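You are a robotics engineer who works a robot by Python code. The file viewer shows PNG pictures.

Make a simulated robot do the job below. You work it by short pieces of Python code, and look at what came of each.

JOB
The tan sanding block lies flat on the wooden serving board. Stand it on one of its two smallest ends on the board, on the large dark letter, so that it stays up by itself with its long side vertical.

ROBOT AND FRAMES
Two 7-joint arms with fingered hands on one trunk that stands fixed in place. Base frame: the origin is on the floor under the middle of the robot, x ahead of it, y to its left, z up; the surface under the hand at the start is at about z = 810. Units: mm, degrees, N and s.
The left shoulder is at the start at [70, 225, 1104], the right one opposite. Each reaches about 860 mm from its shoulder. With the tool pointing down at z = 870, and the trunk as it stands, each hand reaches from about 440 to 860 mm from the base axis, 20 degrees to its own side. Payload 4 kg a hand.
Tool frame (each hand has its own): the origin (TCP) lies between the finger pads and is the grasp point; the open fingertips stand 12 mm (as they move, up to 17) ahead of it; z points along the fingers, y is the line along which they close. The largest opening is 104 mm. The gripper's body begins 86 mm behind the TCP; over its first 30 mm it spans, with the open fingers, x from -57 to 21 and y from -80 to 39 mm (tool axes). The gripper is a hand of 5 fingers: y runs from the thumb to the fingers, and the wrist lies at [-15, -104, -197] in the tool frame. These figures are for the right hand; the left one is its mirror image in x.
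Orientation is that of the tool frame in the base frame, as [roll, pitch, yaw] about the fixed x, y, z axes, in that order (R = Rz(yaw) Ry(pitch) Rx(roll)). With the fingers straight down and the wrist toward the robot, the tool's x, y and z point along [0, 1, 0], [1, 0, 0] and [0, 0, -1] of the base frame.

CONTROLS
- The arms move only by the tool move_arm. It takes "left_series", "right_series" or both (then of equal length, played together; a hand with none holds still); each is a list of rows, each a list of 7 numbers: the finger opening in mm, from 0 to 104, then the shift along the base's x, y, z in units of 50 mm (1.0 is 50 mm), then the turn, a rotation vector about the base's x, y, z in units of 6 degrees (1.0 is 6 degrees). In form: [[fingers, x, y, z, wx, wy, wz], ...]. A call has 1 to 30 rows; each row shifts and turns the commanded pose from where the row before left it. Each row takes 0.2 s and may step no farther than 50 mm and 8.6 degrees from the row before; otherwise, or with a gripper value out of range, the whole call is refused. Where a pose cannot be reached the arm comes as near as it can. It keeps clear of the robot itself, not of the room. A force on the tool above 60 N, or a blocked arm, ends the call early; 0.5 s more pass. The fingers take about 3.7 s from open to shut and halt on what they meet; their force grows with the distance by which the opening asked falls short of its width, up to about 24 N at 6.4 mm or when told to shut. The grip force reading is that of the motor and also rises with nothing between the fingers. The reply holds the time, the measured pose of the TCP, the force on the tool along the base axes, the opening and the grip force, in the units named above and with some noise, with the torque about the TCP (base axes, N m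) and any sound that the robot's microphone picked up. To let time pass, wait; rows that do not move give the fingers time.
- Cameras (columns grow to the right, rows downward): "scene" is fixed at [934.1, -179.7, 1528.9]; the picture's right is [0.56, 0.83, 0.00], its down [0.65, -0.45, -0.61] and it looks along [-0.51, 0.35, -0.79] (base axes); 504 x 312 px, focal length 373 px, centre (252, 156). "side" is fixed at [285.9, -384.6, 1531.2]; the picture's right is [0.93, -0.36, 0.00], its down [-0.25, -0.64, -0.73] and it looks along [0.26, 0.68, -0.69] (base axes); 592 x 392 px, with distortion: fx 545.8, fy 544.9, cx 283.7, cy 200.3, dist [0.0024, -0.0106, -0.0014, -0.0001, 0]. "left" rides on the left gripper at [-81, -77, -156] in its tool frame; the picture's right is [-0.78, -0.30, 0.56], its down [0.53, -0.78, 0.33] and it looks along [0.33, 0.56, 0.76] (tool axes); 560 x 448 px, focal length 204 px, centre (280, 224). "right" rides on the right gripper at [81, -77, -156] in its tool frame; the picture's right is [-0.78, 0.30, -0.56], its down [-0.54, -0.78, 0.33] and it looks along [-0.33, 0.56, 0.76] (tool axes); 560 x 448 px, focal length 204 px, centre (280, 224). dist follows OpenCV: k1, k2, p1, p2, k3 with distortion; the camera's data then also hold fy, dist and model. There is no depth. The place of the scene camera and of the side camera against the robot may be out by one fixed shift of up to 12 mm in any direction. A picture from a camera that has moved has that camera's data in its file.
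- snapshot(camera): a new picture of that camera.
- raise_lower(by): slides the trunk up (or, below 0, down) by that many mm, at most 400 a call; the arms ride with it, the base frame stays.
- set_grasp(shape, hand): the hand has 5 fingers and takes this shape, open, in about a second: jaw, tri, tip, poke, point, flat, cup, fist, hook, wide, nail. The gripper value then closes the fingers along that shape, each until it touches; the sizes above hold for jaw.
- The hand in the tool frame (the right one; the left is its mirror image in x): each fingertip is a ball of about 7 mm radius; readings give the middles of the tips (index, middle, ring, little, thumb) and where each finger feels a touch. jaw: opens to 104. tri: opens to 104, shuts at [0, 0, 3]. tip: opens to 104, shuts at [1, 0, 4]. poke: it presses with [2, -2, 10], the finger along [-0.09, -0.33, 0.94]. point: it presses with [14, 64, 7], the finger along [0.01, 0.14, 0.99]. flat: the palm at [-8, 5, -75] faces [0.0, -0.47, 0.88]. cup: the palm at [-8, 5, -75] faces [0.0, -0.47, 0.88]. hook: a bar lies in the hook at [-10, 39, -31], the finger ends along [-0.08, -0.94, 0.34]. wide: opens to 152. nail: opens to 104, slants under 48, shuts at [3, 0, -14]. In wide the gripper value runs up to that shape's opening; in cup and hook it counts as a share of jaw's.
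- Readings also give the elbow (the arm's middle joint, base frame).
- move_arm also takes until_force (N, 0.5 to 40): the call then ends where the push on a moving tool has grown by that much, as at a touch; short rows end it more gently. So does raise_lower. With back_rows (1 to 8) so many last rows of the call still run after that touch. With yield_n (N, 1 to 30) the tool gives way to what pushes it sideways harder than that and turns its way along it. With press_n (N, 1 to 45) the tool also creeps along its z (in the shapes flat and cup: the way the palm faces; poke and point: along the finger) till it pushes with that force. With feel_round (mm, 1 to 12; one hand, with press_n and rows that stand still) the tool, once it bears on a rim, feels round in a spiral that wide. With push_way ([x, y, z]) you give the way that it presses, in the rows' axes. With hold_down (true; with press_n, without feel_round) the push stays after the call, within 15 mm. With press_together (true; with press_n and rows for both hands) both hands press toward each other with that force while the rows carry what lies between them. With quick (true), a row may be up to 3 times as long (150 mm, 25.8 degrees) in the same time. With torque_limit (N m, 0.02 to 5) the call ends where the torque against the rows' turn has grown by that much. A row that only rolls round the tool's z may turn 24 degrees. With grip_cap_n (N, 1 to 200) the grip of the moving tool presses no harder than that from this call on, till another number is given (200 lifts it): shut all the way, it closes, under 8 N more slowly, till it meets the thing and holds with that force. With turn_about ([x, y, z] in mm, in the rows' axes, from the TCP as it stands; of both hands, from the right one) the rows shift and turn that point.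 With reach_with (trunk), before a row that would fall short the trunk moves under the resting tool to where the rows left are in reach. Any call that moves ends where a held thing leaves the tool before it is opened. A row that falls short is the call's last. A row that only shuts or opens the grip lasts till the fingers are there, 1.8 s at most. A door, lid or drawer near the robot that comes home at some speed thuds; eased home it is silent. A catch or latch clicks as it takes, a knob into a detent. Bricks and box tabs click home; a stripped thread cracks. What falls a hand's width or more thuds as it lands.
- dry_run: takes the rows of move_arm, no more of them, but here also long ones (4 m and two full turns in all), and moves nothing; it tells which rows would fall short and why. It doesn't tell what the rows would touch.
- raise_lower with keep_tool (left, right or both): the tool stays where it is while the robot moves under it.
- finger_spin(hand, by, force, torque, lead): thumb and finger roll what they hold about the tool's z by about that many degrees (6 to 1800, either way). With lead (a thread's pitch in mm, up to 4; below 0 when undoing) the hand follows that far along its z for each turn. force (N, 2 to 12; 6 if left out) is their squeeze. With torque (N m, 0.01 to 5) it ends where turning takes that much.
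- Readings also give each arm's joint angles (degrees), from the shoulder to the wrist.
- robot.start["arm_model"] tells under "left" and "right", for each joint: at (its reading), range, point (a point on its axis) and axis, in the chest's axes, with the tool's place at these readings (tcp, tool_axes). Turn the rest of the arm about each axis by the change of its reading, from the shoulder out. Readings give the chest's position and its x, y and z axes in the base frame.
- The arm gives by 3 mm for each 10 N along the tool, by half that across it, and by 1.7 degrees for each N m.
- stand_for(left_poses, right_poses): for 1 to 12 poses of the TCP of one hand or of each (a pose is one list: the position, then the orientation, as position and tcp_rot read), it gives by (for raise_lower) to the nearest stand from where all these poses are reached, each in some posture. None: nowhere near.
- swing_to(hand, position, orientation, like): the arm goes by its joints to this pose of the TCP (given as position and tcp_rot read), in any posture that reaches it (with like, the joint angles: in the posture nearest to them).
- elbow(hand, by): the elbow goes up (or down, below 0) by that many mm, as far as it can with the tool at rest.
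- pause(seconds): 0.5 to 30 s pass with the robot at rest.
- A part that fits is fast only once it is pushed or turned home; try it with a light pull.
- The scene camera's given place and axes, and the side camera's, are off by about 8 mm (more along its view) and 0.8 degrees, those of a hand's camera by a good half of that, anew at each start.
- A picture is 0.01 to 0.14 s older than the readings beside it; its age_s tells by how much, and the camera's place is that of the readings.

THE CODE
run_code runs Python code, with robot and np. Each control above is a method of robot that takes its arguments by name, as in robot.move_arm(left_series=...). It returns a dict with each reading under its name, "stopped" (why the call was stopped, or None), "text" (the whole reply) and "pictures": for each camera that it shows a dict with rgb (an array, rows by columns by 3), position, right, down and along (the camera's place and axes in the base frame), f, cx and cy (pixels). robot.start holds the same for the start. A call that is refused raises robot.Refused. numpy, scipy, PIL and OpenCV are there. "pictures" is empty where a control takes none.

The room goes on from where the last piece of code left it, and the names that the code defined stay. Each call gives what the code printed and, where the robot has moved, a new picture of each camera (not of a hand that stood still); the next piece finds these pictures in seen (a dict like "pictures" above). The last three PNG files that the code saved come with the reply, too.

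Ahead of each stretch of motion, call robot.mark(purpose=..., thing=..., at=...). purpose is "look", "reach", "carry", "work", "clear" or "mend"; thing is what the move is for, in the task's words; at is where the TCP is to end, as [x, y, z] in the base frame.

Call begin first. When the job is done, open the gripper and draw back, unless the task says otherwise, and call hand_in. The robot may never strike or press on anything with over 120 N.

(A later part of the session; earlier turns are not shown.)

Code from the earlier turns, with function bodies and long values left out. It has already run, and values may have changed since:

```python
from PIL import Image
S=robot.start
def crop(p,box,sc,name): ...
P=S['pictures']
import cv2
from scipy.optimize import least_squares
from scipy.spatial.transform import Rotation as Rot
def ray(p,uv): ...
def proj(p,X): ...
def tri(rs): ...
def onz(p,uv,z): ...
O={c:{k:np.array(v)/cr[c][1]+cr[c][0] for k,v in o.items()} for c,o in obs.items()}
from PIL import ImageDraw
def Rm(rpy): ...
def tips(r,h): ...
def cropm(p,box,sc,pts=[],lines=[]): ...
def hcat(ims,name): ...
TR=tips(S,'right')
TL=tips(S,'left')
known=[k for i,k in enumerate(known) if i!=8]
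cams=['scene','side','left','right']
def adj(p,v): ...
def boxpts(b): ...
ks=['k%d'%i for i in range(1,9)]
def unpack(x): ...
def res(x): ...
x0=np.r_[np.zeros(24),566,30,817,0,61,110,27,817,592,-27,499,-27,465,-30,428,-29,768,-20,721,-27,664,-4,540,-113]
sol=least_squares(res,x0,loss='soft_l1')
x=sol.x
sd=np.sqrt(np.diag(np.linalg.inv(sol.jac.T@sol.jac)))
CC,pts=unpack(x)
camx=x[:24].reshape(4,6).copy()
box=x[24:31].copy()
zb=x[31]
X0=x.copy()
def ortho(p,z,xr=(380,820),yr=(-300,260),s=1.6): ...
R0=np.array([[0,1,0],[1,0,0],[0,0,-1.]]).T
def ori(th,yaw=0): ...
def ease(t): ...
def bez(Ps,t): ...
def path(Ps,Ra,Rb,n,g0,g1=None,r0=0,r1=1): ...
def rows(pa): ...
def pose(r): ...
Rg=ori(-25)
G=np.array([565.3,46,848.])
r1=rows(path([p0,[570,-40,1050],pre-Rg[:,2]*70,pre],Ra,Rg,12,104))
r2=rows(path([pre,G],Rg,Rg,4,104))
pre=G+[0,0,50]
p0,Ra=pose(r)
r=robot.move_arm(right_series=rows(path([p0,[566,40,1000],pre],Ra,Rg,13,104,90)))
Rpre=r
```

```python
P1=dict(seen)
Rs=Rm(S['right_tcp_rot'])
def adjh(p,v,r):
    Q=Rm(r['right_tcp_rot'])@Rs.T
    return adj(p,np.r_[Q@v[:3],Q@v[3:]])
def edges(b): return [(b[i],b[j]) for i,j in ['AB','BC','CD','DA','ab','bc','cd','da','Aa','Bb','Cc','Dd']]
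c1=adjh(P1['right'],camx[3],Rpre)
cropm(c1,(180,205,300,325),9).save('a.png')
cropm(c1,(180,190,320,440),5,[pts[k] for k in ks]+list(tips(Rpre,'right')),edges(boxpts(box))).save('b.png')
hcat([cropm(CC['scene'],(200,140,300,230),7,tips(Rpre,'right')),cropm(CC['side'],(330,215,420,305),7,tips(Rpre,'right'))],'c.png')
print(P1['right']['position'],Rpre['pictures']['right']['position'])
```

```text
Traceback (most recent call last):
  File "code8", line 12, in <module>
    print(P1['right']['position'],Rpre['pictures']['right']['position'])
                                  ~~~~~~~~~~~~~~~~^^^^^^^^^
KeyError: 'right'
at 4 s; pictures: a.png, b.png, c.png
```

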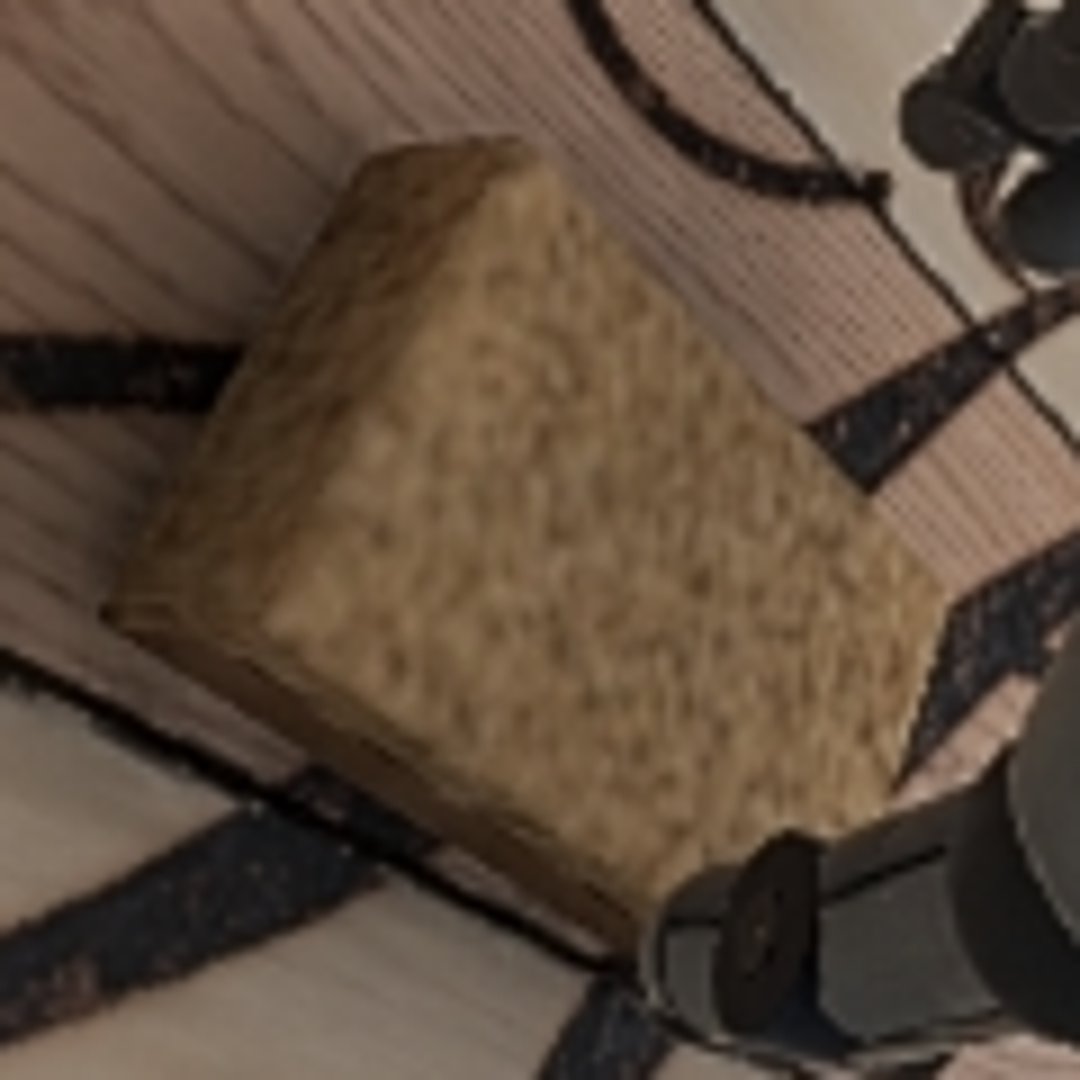

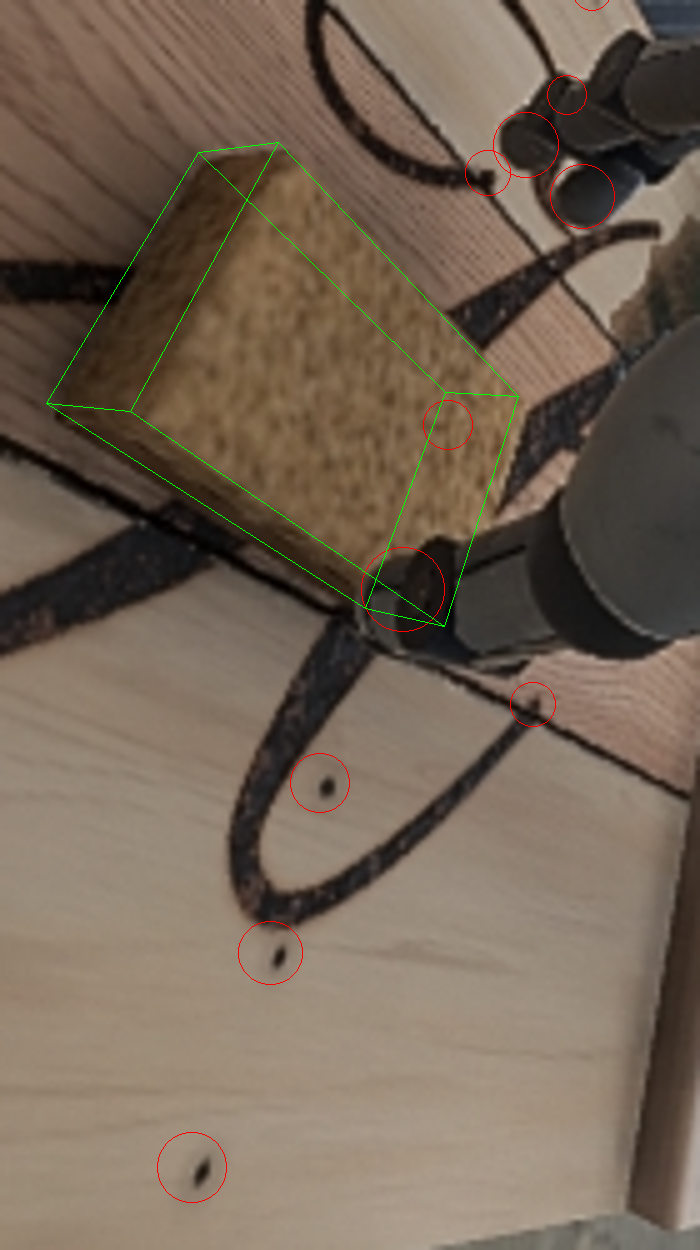

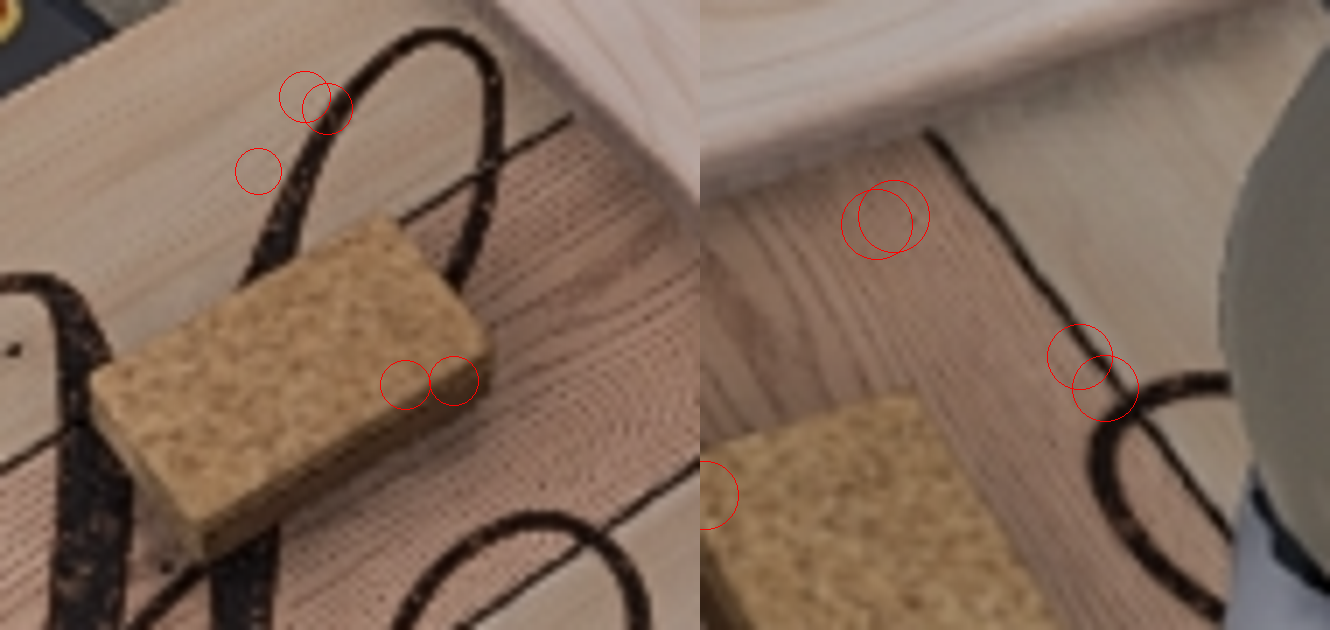

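```python
O1={k:np.array(v)/9+[180,205] for k,v in dict(c=(372,152),C=(525,138),B=(950,598),D=(255,615),d=(100,612)).items()}
O1.update({k:np.array(v)/5+[180,190] for k,v in dict(k2=(327,787),k3=(279,957),k4=(202,1172),k7=(489,176),k8=(536,704)).items()})
def res2(x):
    C,pt=unpack(x);c=adjh(P1['right'],x[18:24],Rpre);c=adj(c,x[48:54])
    r=list(res(x))
    for k,u in O1.items(): r+=list((proj(c,pt[k])-u)/(0.5 if k[0]=='k' else 1))
    return np.r_[r,x[48:51]/.6,x[51:54]/.15,(x[26]-x[31]-.5)/.7]
sol=least_squares(res2,np.r_[X0,np.zeros(6)],loss='soft_l1');x=sol.x
sd=np.sqrt(np.diag(np.linalg.inv(sol.jac.T@sol.jac)))
print(x[:24].reshape(4,6),x[48:]);print(x[24:32],sd[24:32])
CC,pts=unpack(x);camx=x[:24].reshape(4,6).copy();box=x[24:31].copy();zb=x[31]
print(tips(Rpre,'right'))
hcat([cropm(adj(P1['scene'],camx[0]),(200,140,300,230),7,tips(Rpre,'right'),edges(boxpts(box))),cropm(adj(P1['side'],camx[1]),(330,215,420,305),7,tips(Rpre,'right'))],'c.png')
```

```text
[[-9.85 -4.13  4.85 -1.02 -0.44  0.  ]
 [ 0.33 -1.07 -0.82 -0.19  0.08  0.  ]
 [-0.45 -0.4   2.62 -0.69 -0.23  0.09]
 [ 0.45  1.18  1.88 -0.09  0.14  0.15]] [ 0.14  0.14 -0.05 -0.01 -0.07 -0.01]
[564.91  26.81 830.04   0.05  60.45 106.86  25.28 828.78] [0.99 0.94 1.39 0.24 0.42 0.46 0.77 1.28]
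[[616.21  50.95 890.12]
 [613.18  36.1  897.79]
 [558.9   47.49 960.13]
 [558.29  40.72 970.  ]
 [524.3   44.   893.09]]
at 4 s; pictures: c.png
```

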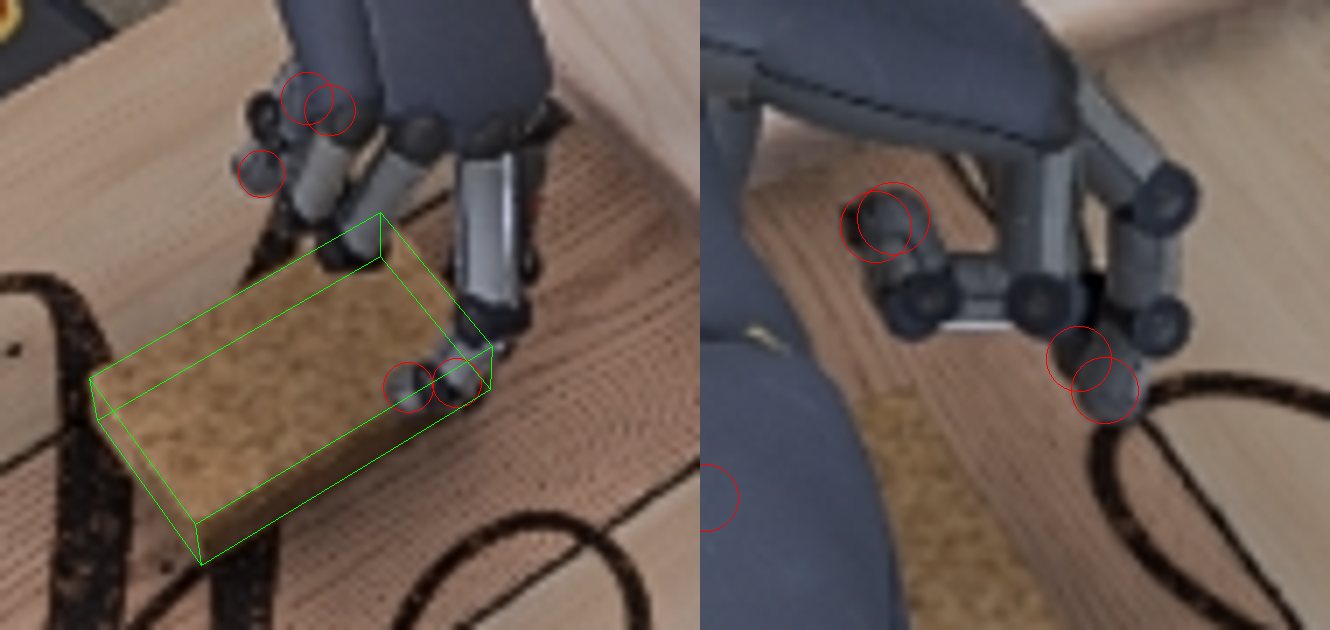

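```python
def show(r):
    print('\n'.join(l for l in r['text'].split('\n') if not l.startswith(('left','chest','trunk'))));print('stopped',r['stopped']);print(tips(r,'right')[[0,1,4]])
G=np.array([563.3,46,849.5])
robot.mark(purpose='reach',thing='tan sanding block',at=G.tolist())
p0,Ra=pose(Rpre)
r=robot.move_arm(right_series=rows(path([p0,G+[0,0,25],G],Ra,Rg,6,90)));show(r)
if r['stopped'] is None and np.linalg.norm(r['right_ft_force'])<3:
    r=robot.move_arm(right_series=[[0,0,0,0,0,0,0]]*3,grip_cap_n=15);show(r)
Rgr=r
```

```text
clock: 5.7
right_position: [561.5, 46.7, 849.2]
right_tcp_rot: [-179.9, 24.9, 89.9]
right_ft_force: [-0.8, 0.0, 0.3]
right_wrist_torque: [0.0, 0.04, 0.0]
right_opening: 92.2
right_gripper_force: 0.1
right_shape: tri
right_fingertips: [[7.8, 52.2, 4.4], [-8.3, 51.8, 4.0], [-25.5, -7.5, -55.1], [-35.8, -7.7, -62.5], [-0.4, -53.1, 3.3]]
right_joint angles: [83.5, -3.2, -94.4, 78.3, 43.8, -100.6, 71.7]
right_elbow: [396.1, -185.5, 1066.0]
right joints allow a turn about the tool's z of: [40.0, -120.0]
stopped None
[[613.7   51.79 841.84]
 [613.28  37.36 848.98]
 [508.39  45.08 846.46]]
clock: 8.9
right_position: [561.5, 46.8, 849.7]
right_tcp_rot: [180.0, 24.9, 89.8]
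right_ft_force: [-0.8, -0.4, 0.0]
right_mean force: [0.04, -0.1, 0.19]
right_wrist_torque: [-0.02, -0.05, -0.03]
right_opening: 55.7
right_gripper_force: 15.2
right_shape: tri
right_fingertips: [[8.4, 30.0, 3.8], [-9.0, 30.7, 2.5], [-23.7, -6.0, -64.7], [-36.0, -6.2, -68.7], [0.5, -41.1, 2.1]]
right_touch: [[9.8, 26.6, 3.7], [-9.4, 26.5, 3.2], -, -, [0.0, -35.1, 3.0]]
right_joint angles: [83.6, -3.2, -94.4, 78.3, 43.8, -100.6, 71.7]
right_elbow: [396.1, -185.5, 1066.0]
right joints allow a turn about the tool's z of: [40.0, -120.0]
stopped None
[[591.52  52.71 842.72]
 [592.17  37.48 851.22]
 [520.4   46.51 847.58]]
at 9 s; pictures: scene, right, side
```

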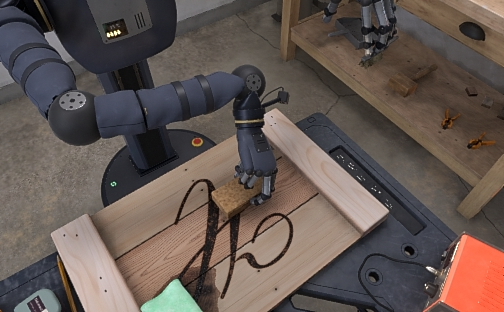

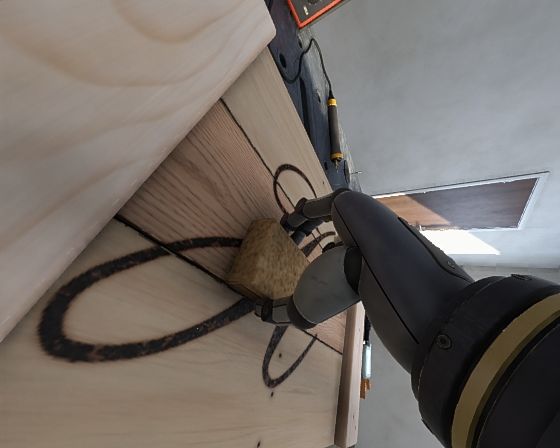

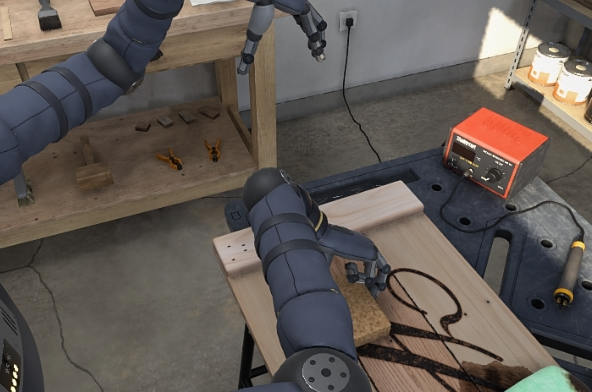

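```python
P2=dict(seen)
b2=box.copy();b2[0]=557.3
c2=adjh(P2['right'],camx[3],Rgr)
cropm(c2,(215,200,325,325),8,tips(Rgr,'right')[[0,1,4]],edges(boxpts(b2))).save('a.png')
hcat([cropm(adj(P2['scene'],camx[0]),(200,160,285,230),8,tips(Rgr,'right')[[0,1,4]],edges(boxpts(b2))),cropm(adj(P2['side'],camx[1]),(320,255,405,355),8,tips(Rgr,'right')[[0,1,4]],edges(boxpts(b2)))],'b.png')
```

```text
at 9 s; pictures: a.png, b.png
```

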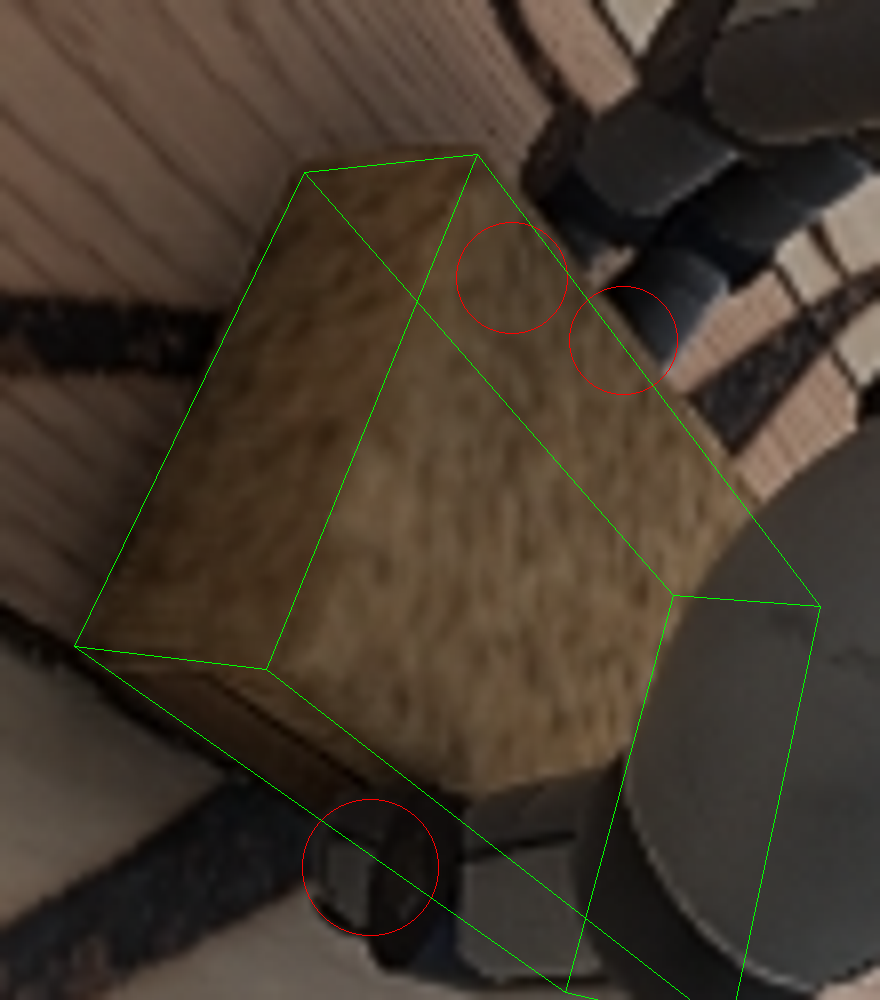

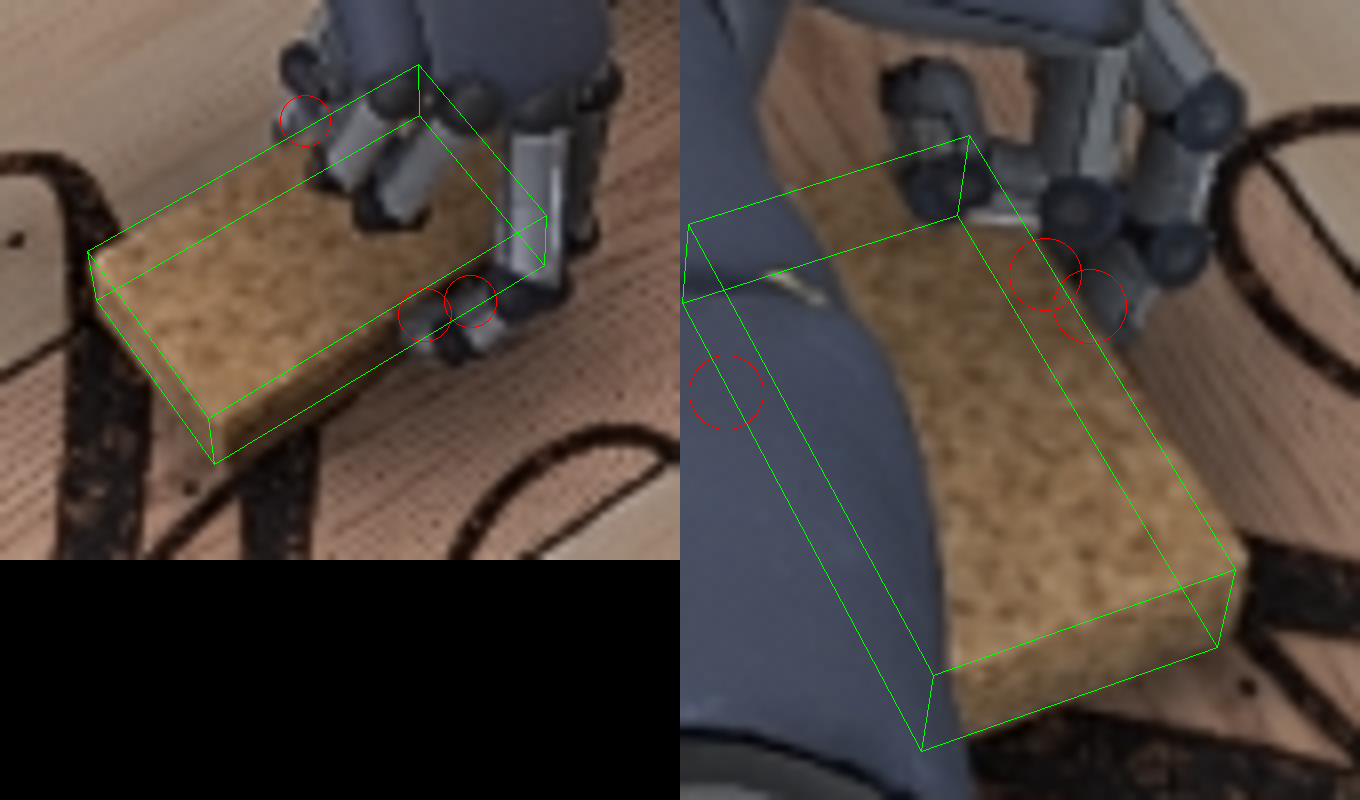

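```python
dims=box[4:7].copy()
def bp(c,R):
    o={}
    for k,(sx,sy) in dict(A=(-1,-1),B=(1,-1),C=(1,1),D=(-1,1)).items():
        o[k]=c+R@(dims*[sx,sy,1]/2);o[k.lower()]=c+R@(dims*[sx,sy,-1]/2)
    return o
def fitbox(ob,c0,Rb0):
    def f(v):
        b=bp(v[:3],Rot.from_rotvec(np.radians(v[3:])).as_matrix()@Rb0)
        return np.concatenate([(proj(p,b[k])-u) for p,k,u in ob]+[v[3:]/20])
    s=least_squares(f,np.r_[c0,0,0,0]);print(s.x,np.abs(s.fun).max())
    return s.x[:3],Rot.from_rotvec(np.radians(s.x[3:])).as_matrix()@Rb0
def mk(p,off,sc,**kw): return [(p,k,np.array(v)/sc+off) for k,v in kw.items()]
ob=mk(adj(P2['scene'],camx[0]),(200,160),8,A=(88,256),B=(220,428),b=(226,465))+mk(adj(P2['side'],camx[1]),(320,255),8,B=(570,553),b=(558,632))+mk(c2,(215,200),8,c=(300,168),C=(470,145),d=(85,662),D=(262,680))
cb,Rb=fitbox(ob,[557,27,842.7],np.eye(3))
Rb=Rot.from_euler('z',Rot.from_matrix(Rb).as_rotvec()[2]).as_matrix()
pg,Rgm=pose(Rgr)
Rtb=Rgm.T@Rb;ctb=Rgm.T@(cb-pg)
Rbt=Rot.from_euler('xz',[90,-30],degrees=True).as_matrix()
ct=np.array([586,-54,zb+55.])
Rp=Rbt@Rtb.T;Pp=ct-Rp@ctb;print(Pp,Rot.from_matrix(Rp).as_euler('xyz',degrees=True))
hov=Pp+[0,0,16]
pa=path([pg,pg+[0,0,85],hov+[0,10,35],hov],Rgm,Rp,20,0,r0=.08)
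print([round(min(v[2] for v in bp(p+R@ctb,R@Rtb).values())-zb) for g,p,R in pa])
rw=rows(pa);print(max(np.linalg.norm(q[4:])*6 for q in rw))
print(robot.dry_run(right_series=rw)['text'])
im=ortho(CC['scene'],zb,xr=(480,720),yr=(-200,100),s=3);d=ImageDraw.Draw(im)
bb=bp(ct,Rbt);d.polygon([((100-bb[k][1])*3,(720-bb[k][0])*3) for k in 'ABba'],outline=(0,255,0));im.save('a.png')
```

```text
[558.97  26.7  843.57  -1.27  -0.3    2.32] 0.7999192102200823
[585.83 -60.98 903.76] [-174.03  -64.98   54.58]
[2, 4, 9, 15, 21, 26, 31, 34, 36, 37, 37, 35, 33, 31, 28, 25, 23, 21, 19, 18, 18]
7.683416639073612
every row is in reach
right fingertips at the last pose, as now bent (base frame): [[617.0, -70.0, 925.0], [613.0, -77.0, 909.0], [548.0, -117.0, 925.0], [542.0, -125.0, 917.0], [553.0, -38.0, 920.0]]
at 9 s; pictures: scene, side, a.png
```

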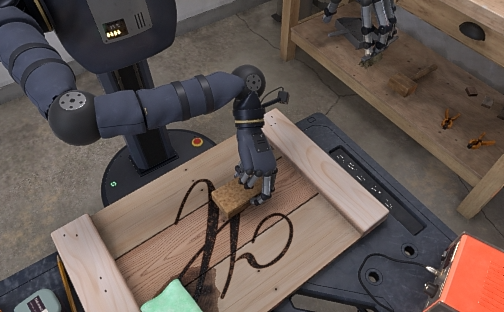

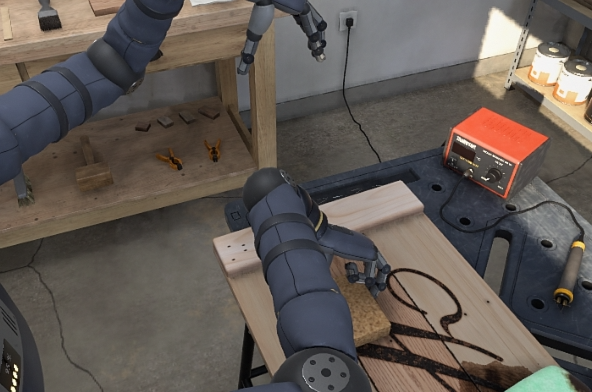

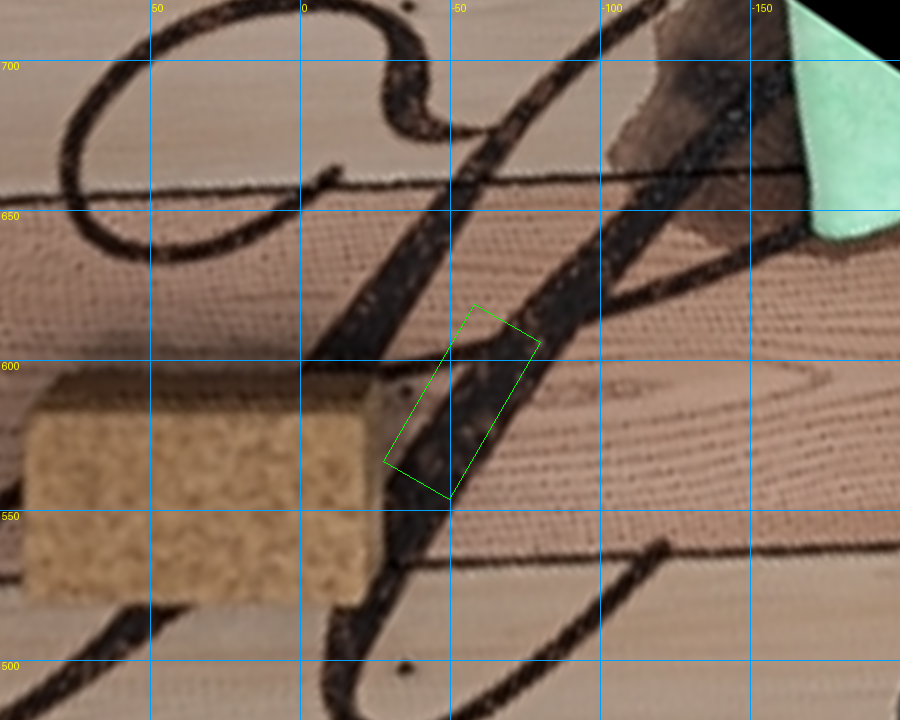

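```python
Rbt=Rot.from_euler('xz',[90,-32],degrees=True).as_matrix()
ct=np.array([585,-56,zb+55.])
Rp=Rbt@Rtb.T;Pp=ct-Rp@ctb;hov=Pp+[0,0,14]
robot.mark(purpose='carry',thing='tan sanding block',at=Pp.tolist())
r=robot.move_arm(right_series=rows(path([pg,pg+[0,0,85],hov+[0,10,35],hov],Rgm,Rp,20,0,r0=.08)));show(r);Rh=r
```

```text
clock: 13.3
right_position: [586.0, -64.3, 917.0]
right_tcp_rot: [-175.2, -64.9, 53.6]
right_ft_force: [-0.4, 0.0, -1.1]
right_wrist_torque: [-0.02, 0.01, -0.03]
right_opening: 55.8
right_gripper_force: 15.6
right_shape: tri
right_fingertips: [[8.3, 30.2, 4.8], [-9.0, 30.7, 2.5], [-25.2, -3.6, -65.8], [-36.9, -6.3, -70.4], [0.5, -41.1, 2.1]]
right_touch: [[7.7, 25.9, 4.0], [-8.8, 26.0, 2.6], -, -, [-0.5, -36.6, 3.4]]
right_joint angles: [47.8, 43.6, -62.0, 120.3, 7.0, -56.9, 136.1]
right_elbow: [263.2, -441.8, 942.2]
right joints allow a turn about the tool's z of: [100.0, -340.0]
stopped None
[[615.92 -73.76 921.42]
 [610.91 -81.71 906.7 ]
 [552.3  -40.7  918.02]]
at 13 s; pictures: scene, right, side
```

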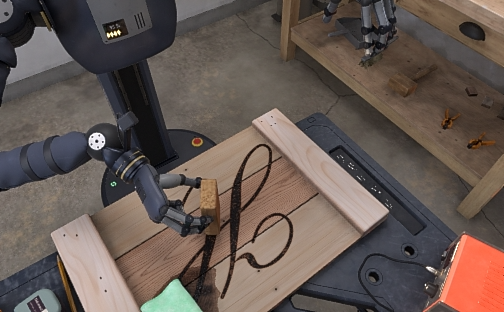

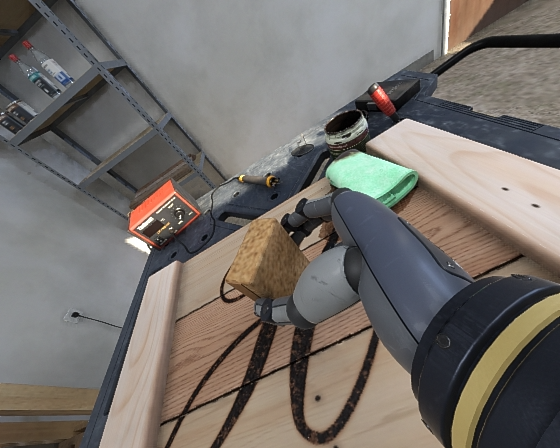

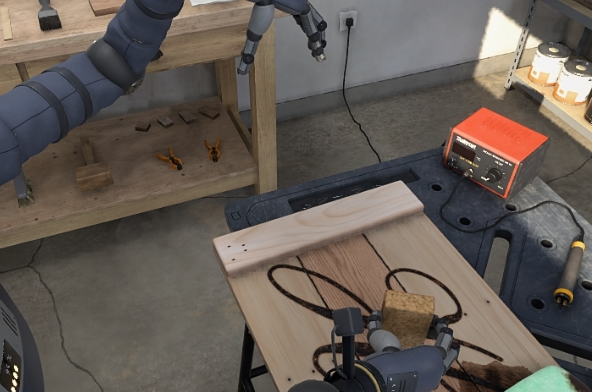

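```python
P3=dict(seen);ph,Rhm=pose(Rh)
cbh=ph+Rhm@ctb;Rbh=Rhm@Rtb;print(cbh,Rbh[:,1])
c3=adjh(P3['right'],camx[3],Rh);E=edges(bp(cbh,Rbh))
cropm(c3,(215,200,325,325),8,[],E).save('a.png')
s3=adj(P3['scene'],camx[0]);d3=adj(P3['side'],camx[1])
hcat([cropm(s3,(185,170,235,245),11,[],E),cropm(s3,(185,170,235,245),11)],'b.png')
hcat([cropm(d3,(370,280,450,365),9,[],E),cropm(d3,(370,280,450,365),9)],'c.png')
```

```text
[586.54 -57.46 896.98] [-0.01  0.01  1.  ]
at 13 s; pictures: a.png, b.png, c.png
```

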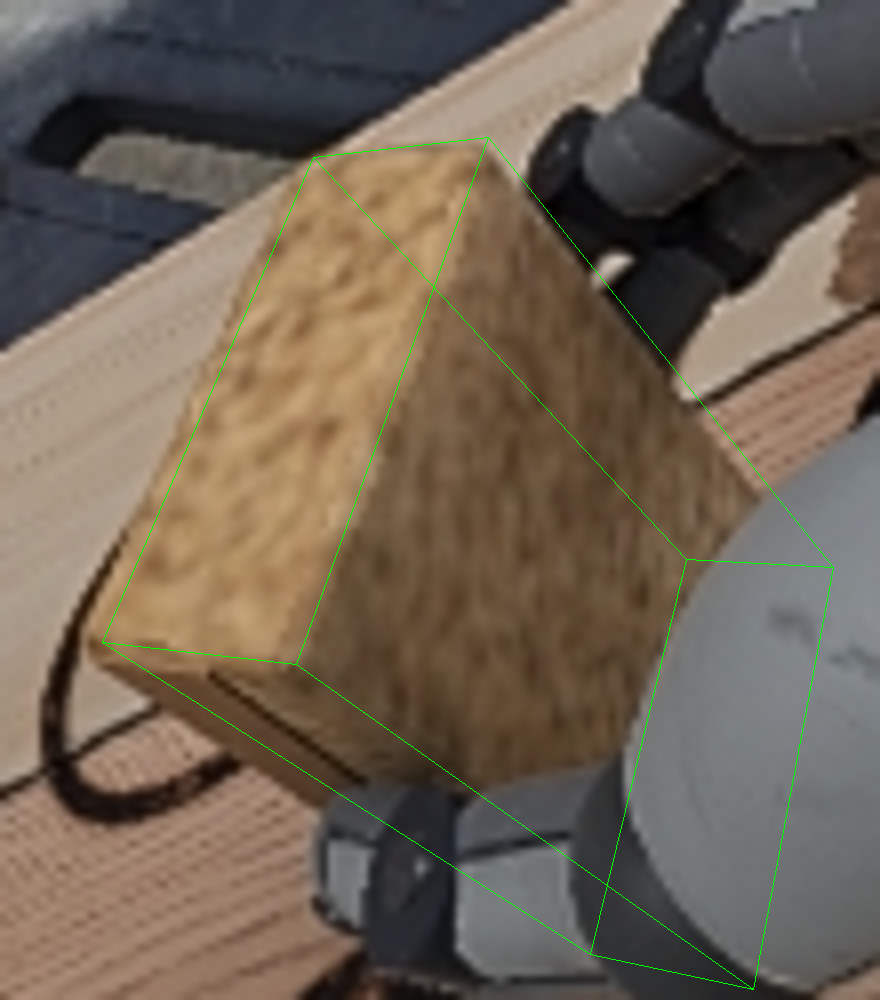

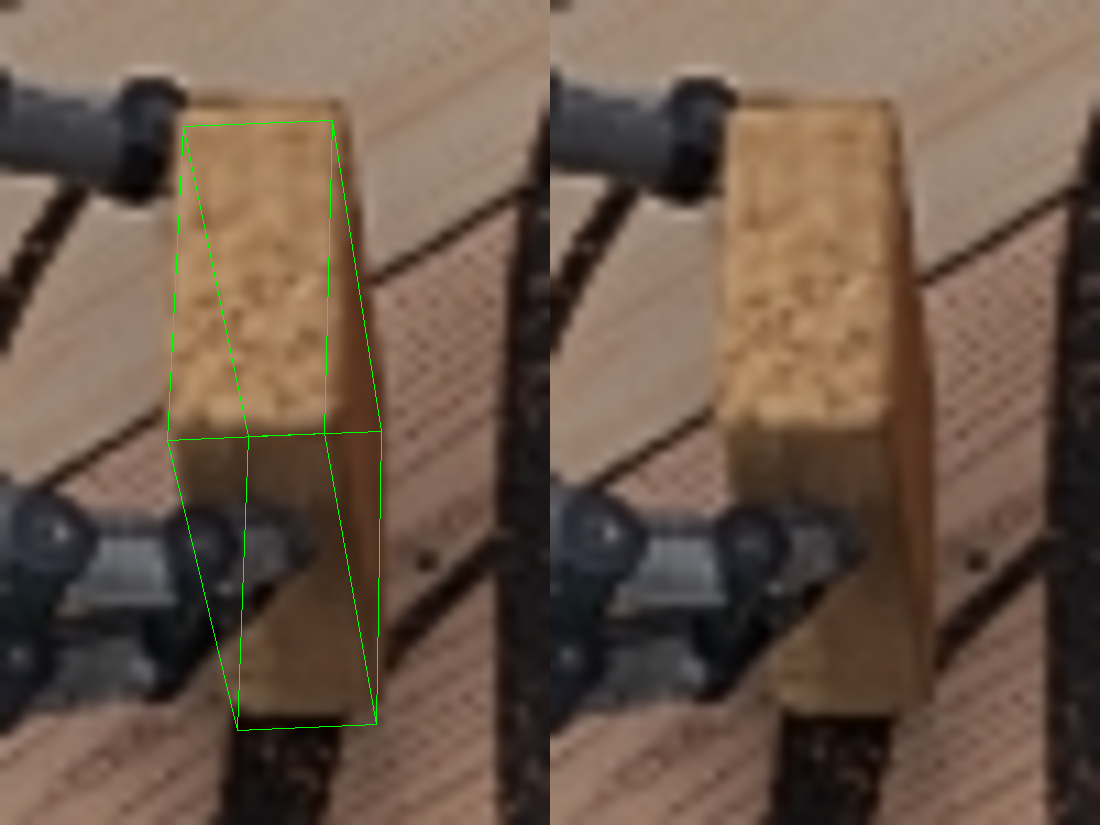

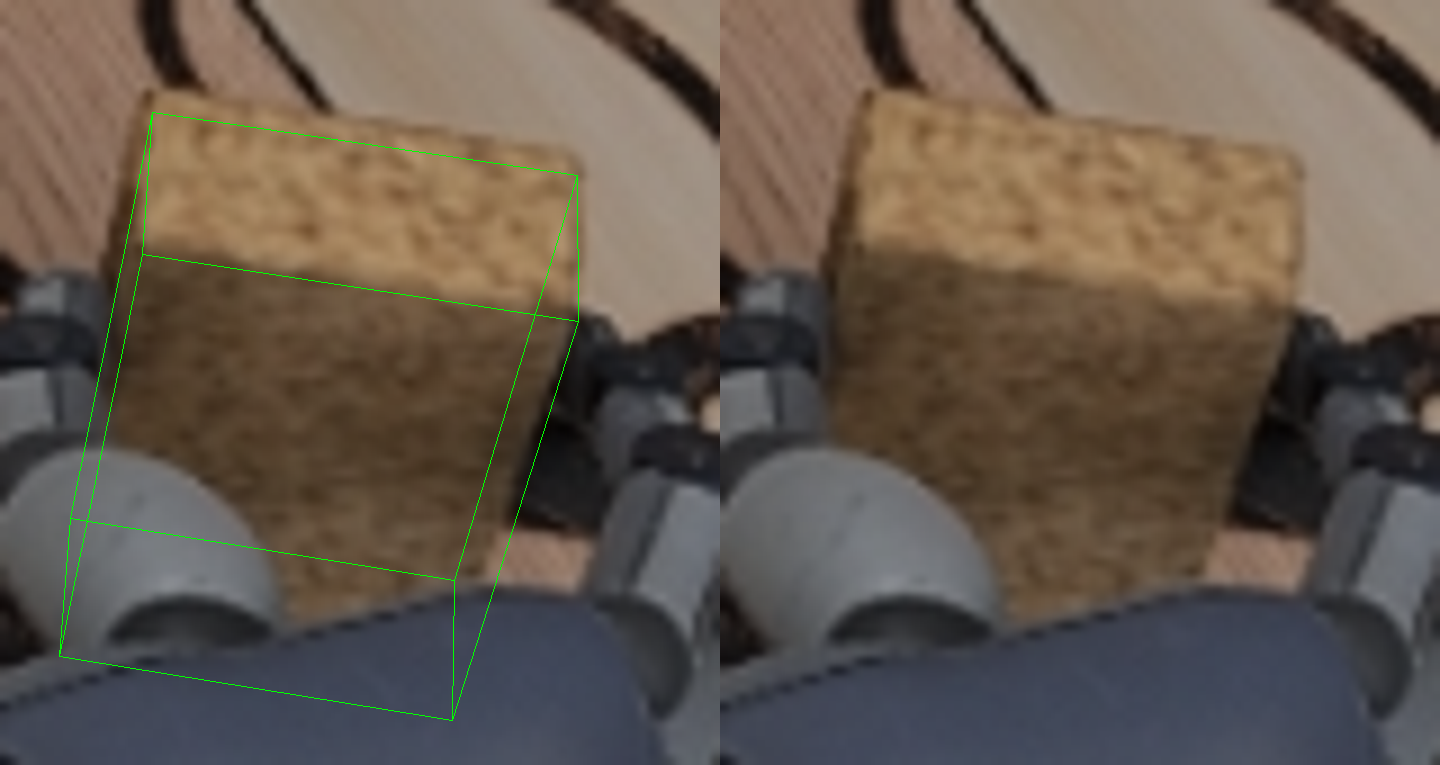

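```python
robot.mark(purpose='carry',thing='tan sanding block',at=Pp.tolist())
mid=np.array([ph[0],ph[1],ph[2]-9])
rv=np.degrees(Rot.from_matrix(Rp@Rhm.T).as_rotvec());print(rv)
rw=[[0,0,0,-3/50,*map(float,rv/6/3)]]*3+[[0,0,0,-1.2/50,0,0,0]]*11
r=robot.move_arm(right_series=rw,until_force=2.5);show(r);Rd=r
```

```text
[0.36 0.35 0.05]
clock: 15.8
right_position: [586.0, -63.5, 903.6]
right_tcp_rot: [-174.2, -64.8, 52.6]
right_ft_force: [-0.5, 1.0, 0.9]
right_wrist_torque: [-0.01, -0.04, 0.03]
right_opening: 55.8
right_gripper_force: 14.6
right_shape: tri
right_fingertips: [[8.3, 30.2, 4.8], [-9.0, 30.7, 2.5], [-25.2, -3.6, -65.8], [-36.9, -6.3, -70.4], [0.5, -41.1, 2.1]]
right_touch: [[7.9, 25.5, 3.5], [-9.2, 26.4, 2.9], -, -, [0.8, -35.2, 3.6]]
right_joint angles: [46.5, 43.5, -63.1, 118.9, 5.0, -55.1, 137.6]
right_elbow: [257.5, -441.7, 937.6]
right joints allow a turn about the tool's z of: [110.0, -340.0]
stopped in row 10 (right hand): the force on the tool changed by as much as was asked; the commanded pose now lies on the row's line, as far along as the tool got
stopped stopped in row 10 (right hand): the force on the tool changed by as much as was asked; the commanded pose now lies on the row's line, as far along as the tool got
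[[615.93 -73.02 907.78]
 [610.81 -80.92 893.08]
 [552.34 -39.85 904.93]]
at 16 s; pictures: scene, right, side
```

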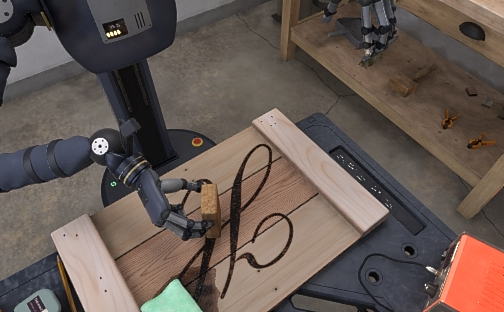

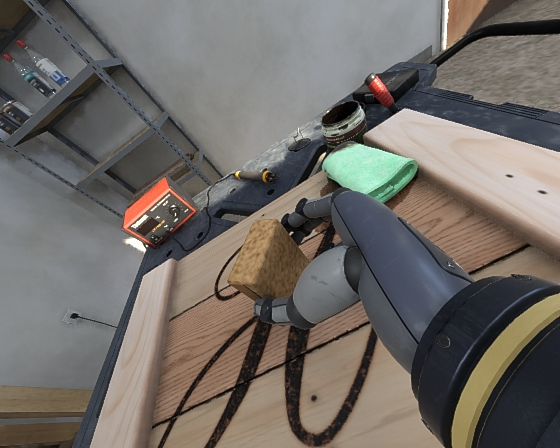

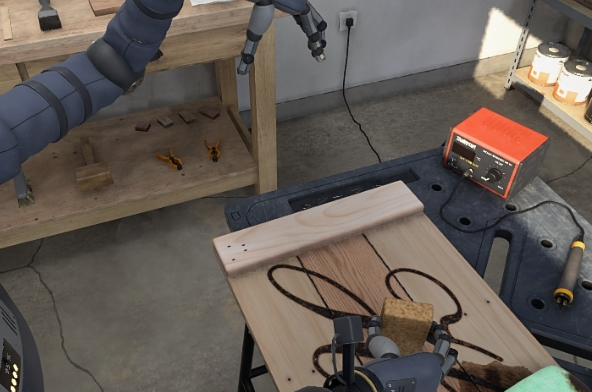

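```python
P4=dict(seen);pd,Rdm=pose(Rd)
cbd=pd+Rdm@ctb;Rbd=Rdm@Rtb;print(cbd,Rbd[:,1])
c4=adjh(P4['right'],camx[3],Rd);E=edges(bp(cbd,Rbd))
cropm(c4,(215,200,325,325),8,[],E).save('a.png')
s4=adj(P4['scene'],camx[0]);d4=adj(P4['side'],camx[1])
hcat([cropm(s4,(185,172,235,247),11,[],E),cropm(s4,(185,172,235,247),11)],'b.png')
hcat([cropm(d4,(370,285,450,370),9,[],E),cropm(d4,(370,285,450,370),9)],'c.png')
```

```text
[586.41 -56.6  883.6 ] [0. 0. 1.]
at 16 s; pictures: a.png, b.png, c.png
```

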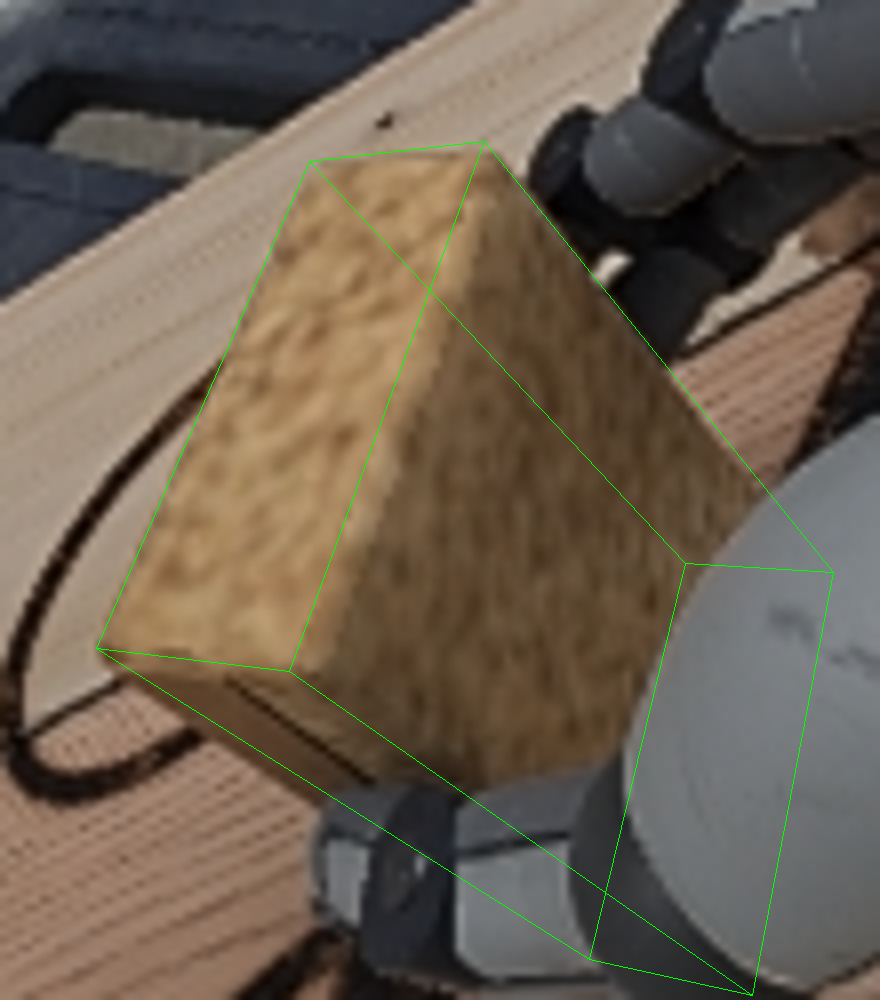

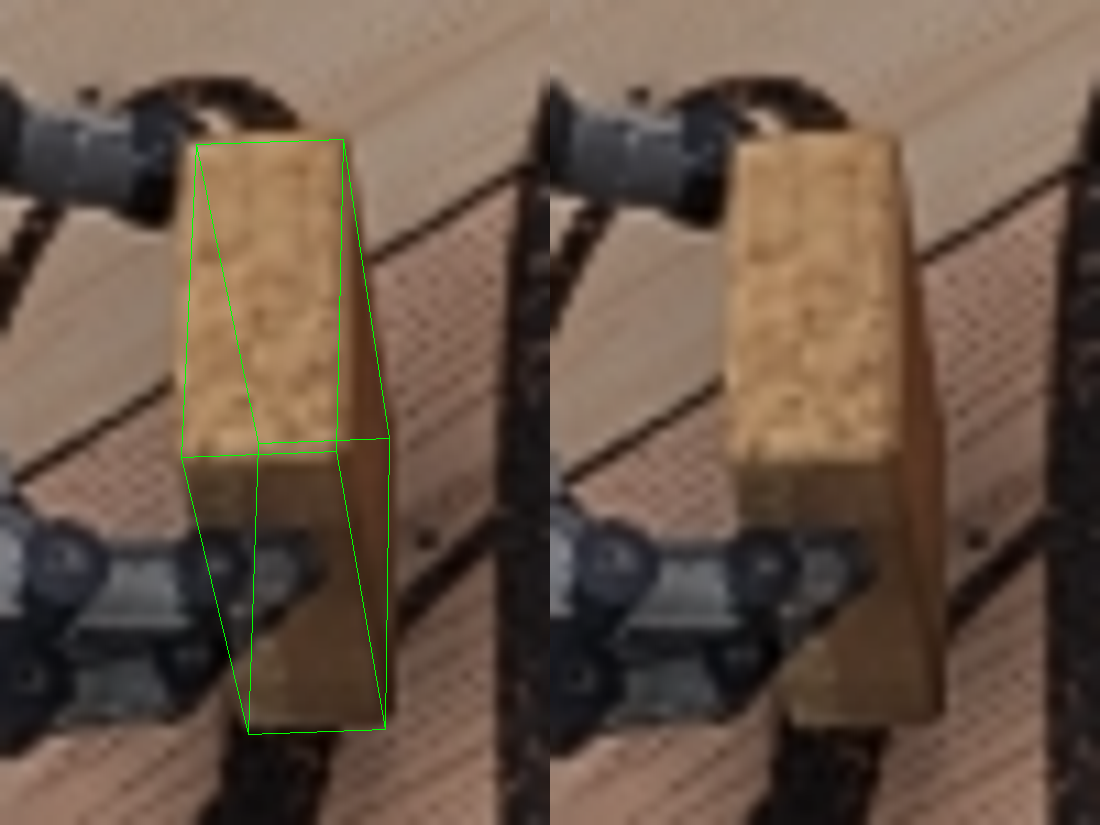

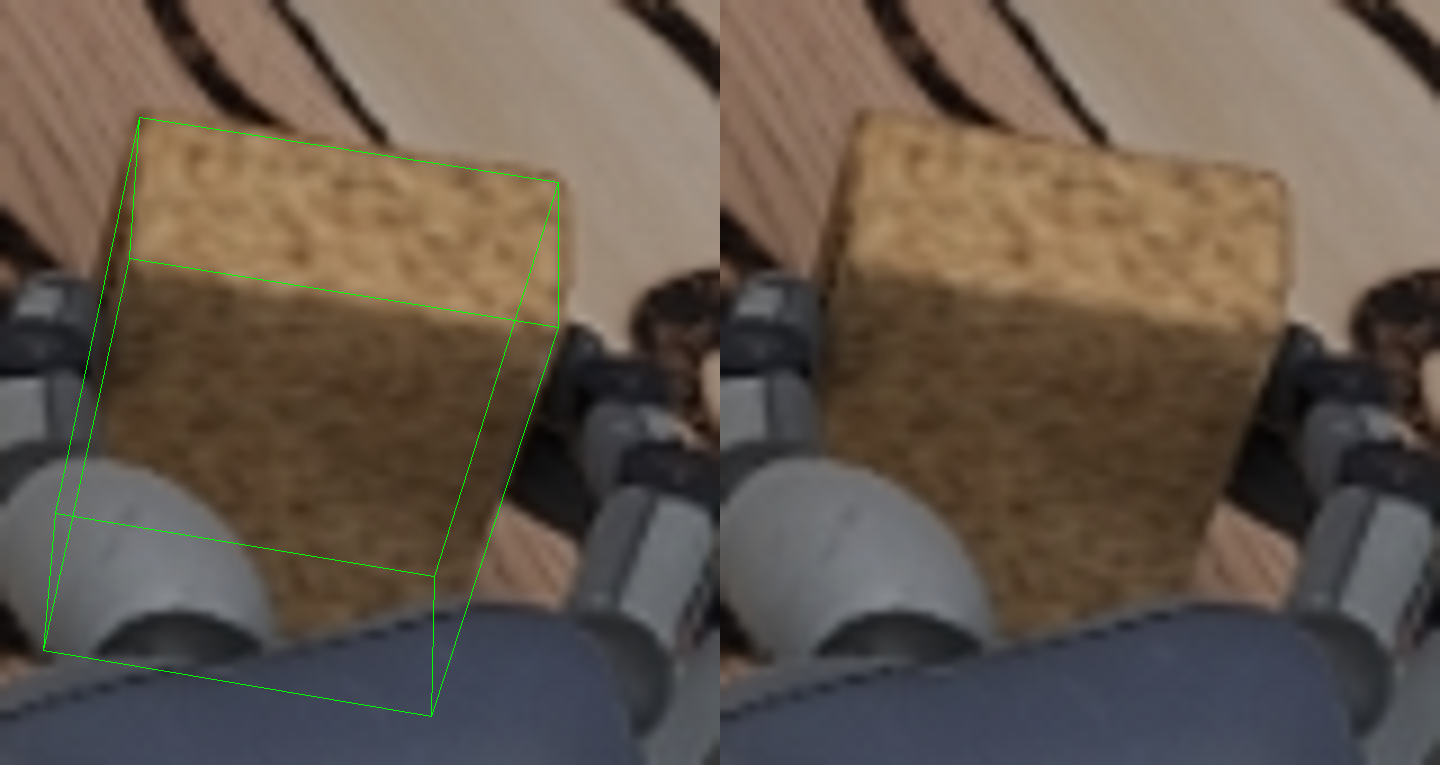

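```python
end=pd+[-35,-115,95]
rw=rows(path([pd,pd-Rdm[:,2]*80,end],Rdm,Rdm,8,104))
t=robot.dry_run(right_series=rw)['text'];print(t)
if t.startswith('every row'):
    robot.mark(purpose='clear',thing='tan sanding block',at=end.tolist())
    r=robot.move_arm(right_series=[[92,0,0,0,0,0,0]]);show(r)
    ft=np.array(r['right_fingertips'])
    if ft[0,1]>40 and ft[1,1]>40 and ft[4,1]<-47:
        r=robot.move_arm(right_series=rw);show(r)
Re=r
```

```text
every row is in reach
right fingertips at the last pose, as now bent (base frame): [[580.0, -188.0, 1002.0], [576.0, -195.0, 987.0], [510.0, -236.0, 1004.0], [503.0, -242.0, 995.0], [517.0, -154.0, 999.0]]
clock: 17.3
right_position: [586.2, -63.5, 903.2]
right_tcp_rot: [-173.8, -64.8, 52.3]
right_ft_force: [1.3, 0.3, 0.0]
right_mean force: [-0.02, 0.19, 0.24]
right_wrist_torque: [-0.01, -0.03, 0.0]
right_opening: 91.5
right_gripper_force: 0.2
right_shape: tri
right_fingertips: [[8.7, 53.3, 3.4], [-8.6, 52.8, 3.6], [-25.0, -6.1, -56.3], [-36.1, -8.5, -63.2], [-0.4, -54.0, 3.7]]
right_joint angles: [46.5, 43.5, -63.1, 118.9, 5.1, -55.1, 137.6]
right_elbow: [257.5, -441.7, 937.6]
right joints allow a turn about the tool's z of: [110.0, -340.0]
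stopped None
[[635.16 -86.21 907.18]
 [630.32 -91.61 891.47]
 [542.11 -32.1  903.76]]
clock: 19.4
right_position: [550.6, -178.2, 996.9]
right_tcp_rot: [-173.8, -64.8, 52.3]
right_ft_force: [-0.8, 0.0, 0.0]
right_wrist_torque: [0.0, 0.01, 0.03]
right_opening: 101.7
right_gripper_force: 0.0
right_shape: tri
right_fingertips: [[9.2, 59.5, 2.5], [-9.2, 59.1, 3.7], [-25.2, -6.3, -54.7], [-36.7, -9.0, -61.2], [0.3, -58.7, 2.0]]
right_joint angles: [53.0, 69.3, -55.0, 130.7, 29.5, -47.4, 132.3]
right_elbow: [183.3, -526.8, 1029.7]
right joints allow a turn about the tool's z of: [90.0, -360.0]
stopped None
[[ 604.52 -204.73 1001.43]
 [ 599.94 -209.78  984.29]
 [ 501.93 -145.4   999.02]]
at 19 s; pictures: scene, right, side
```

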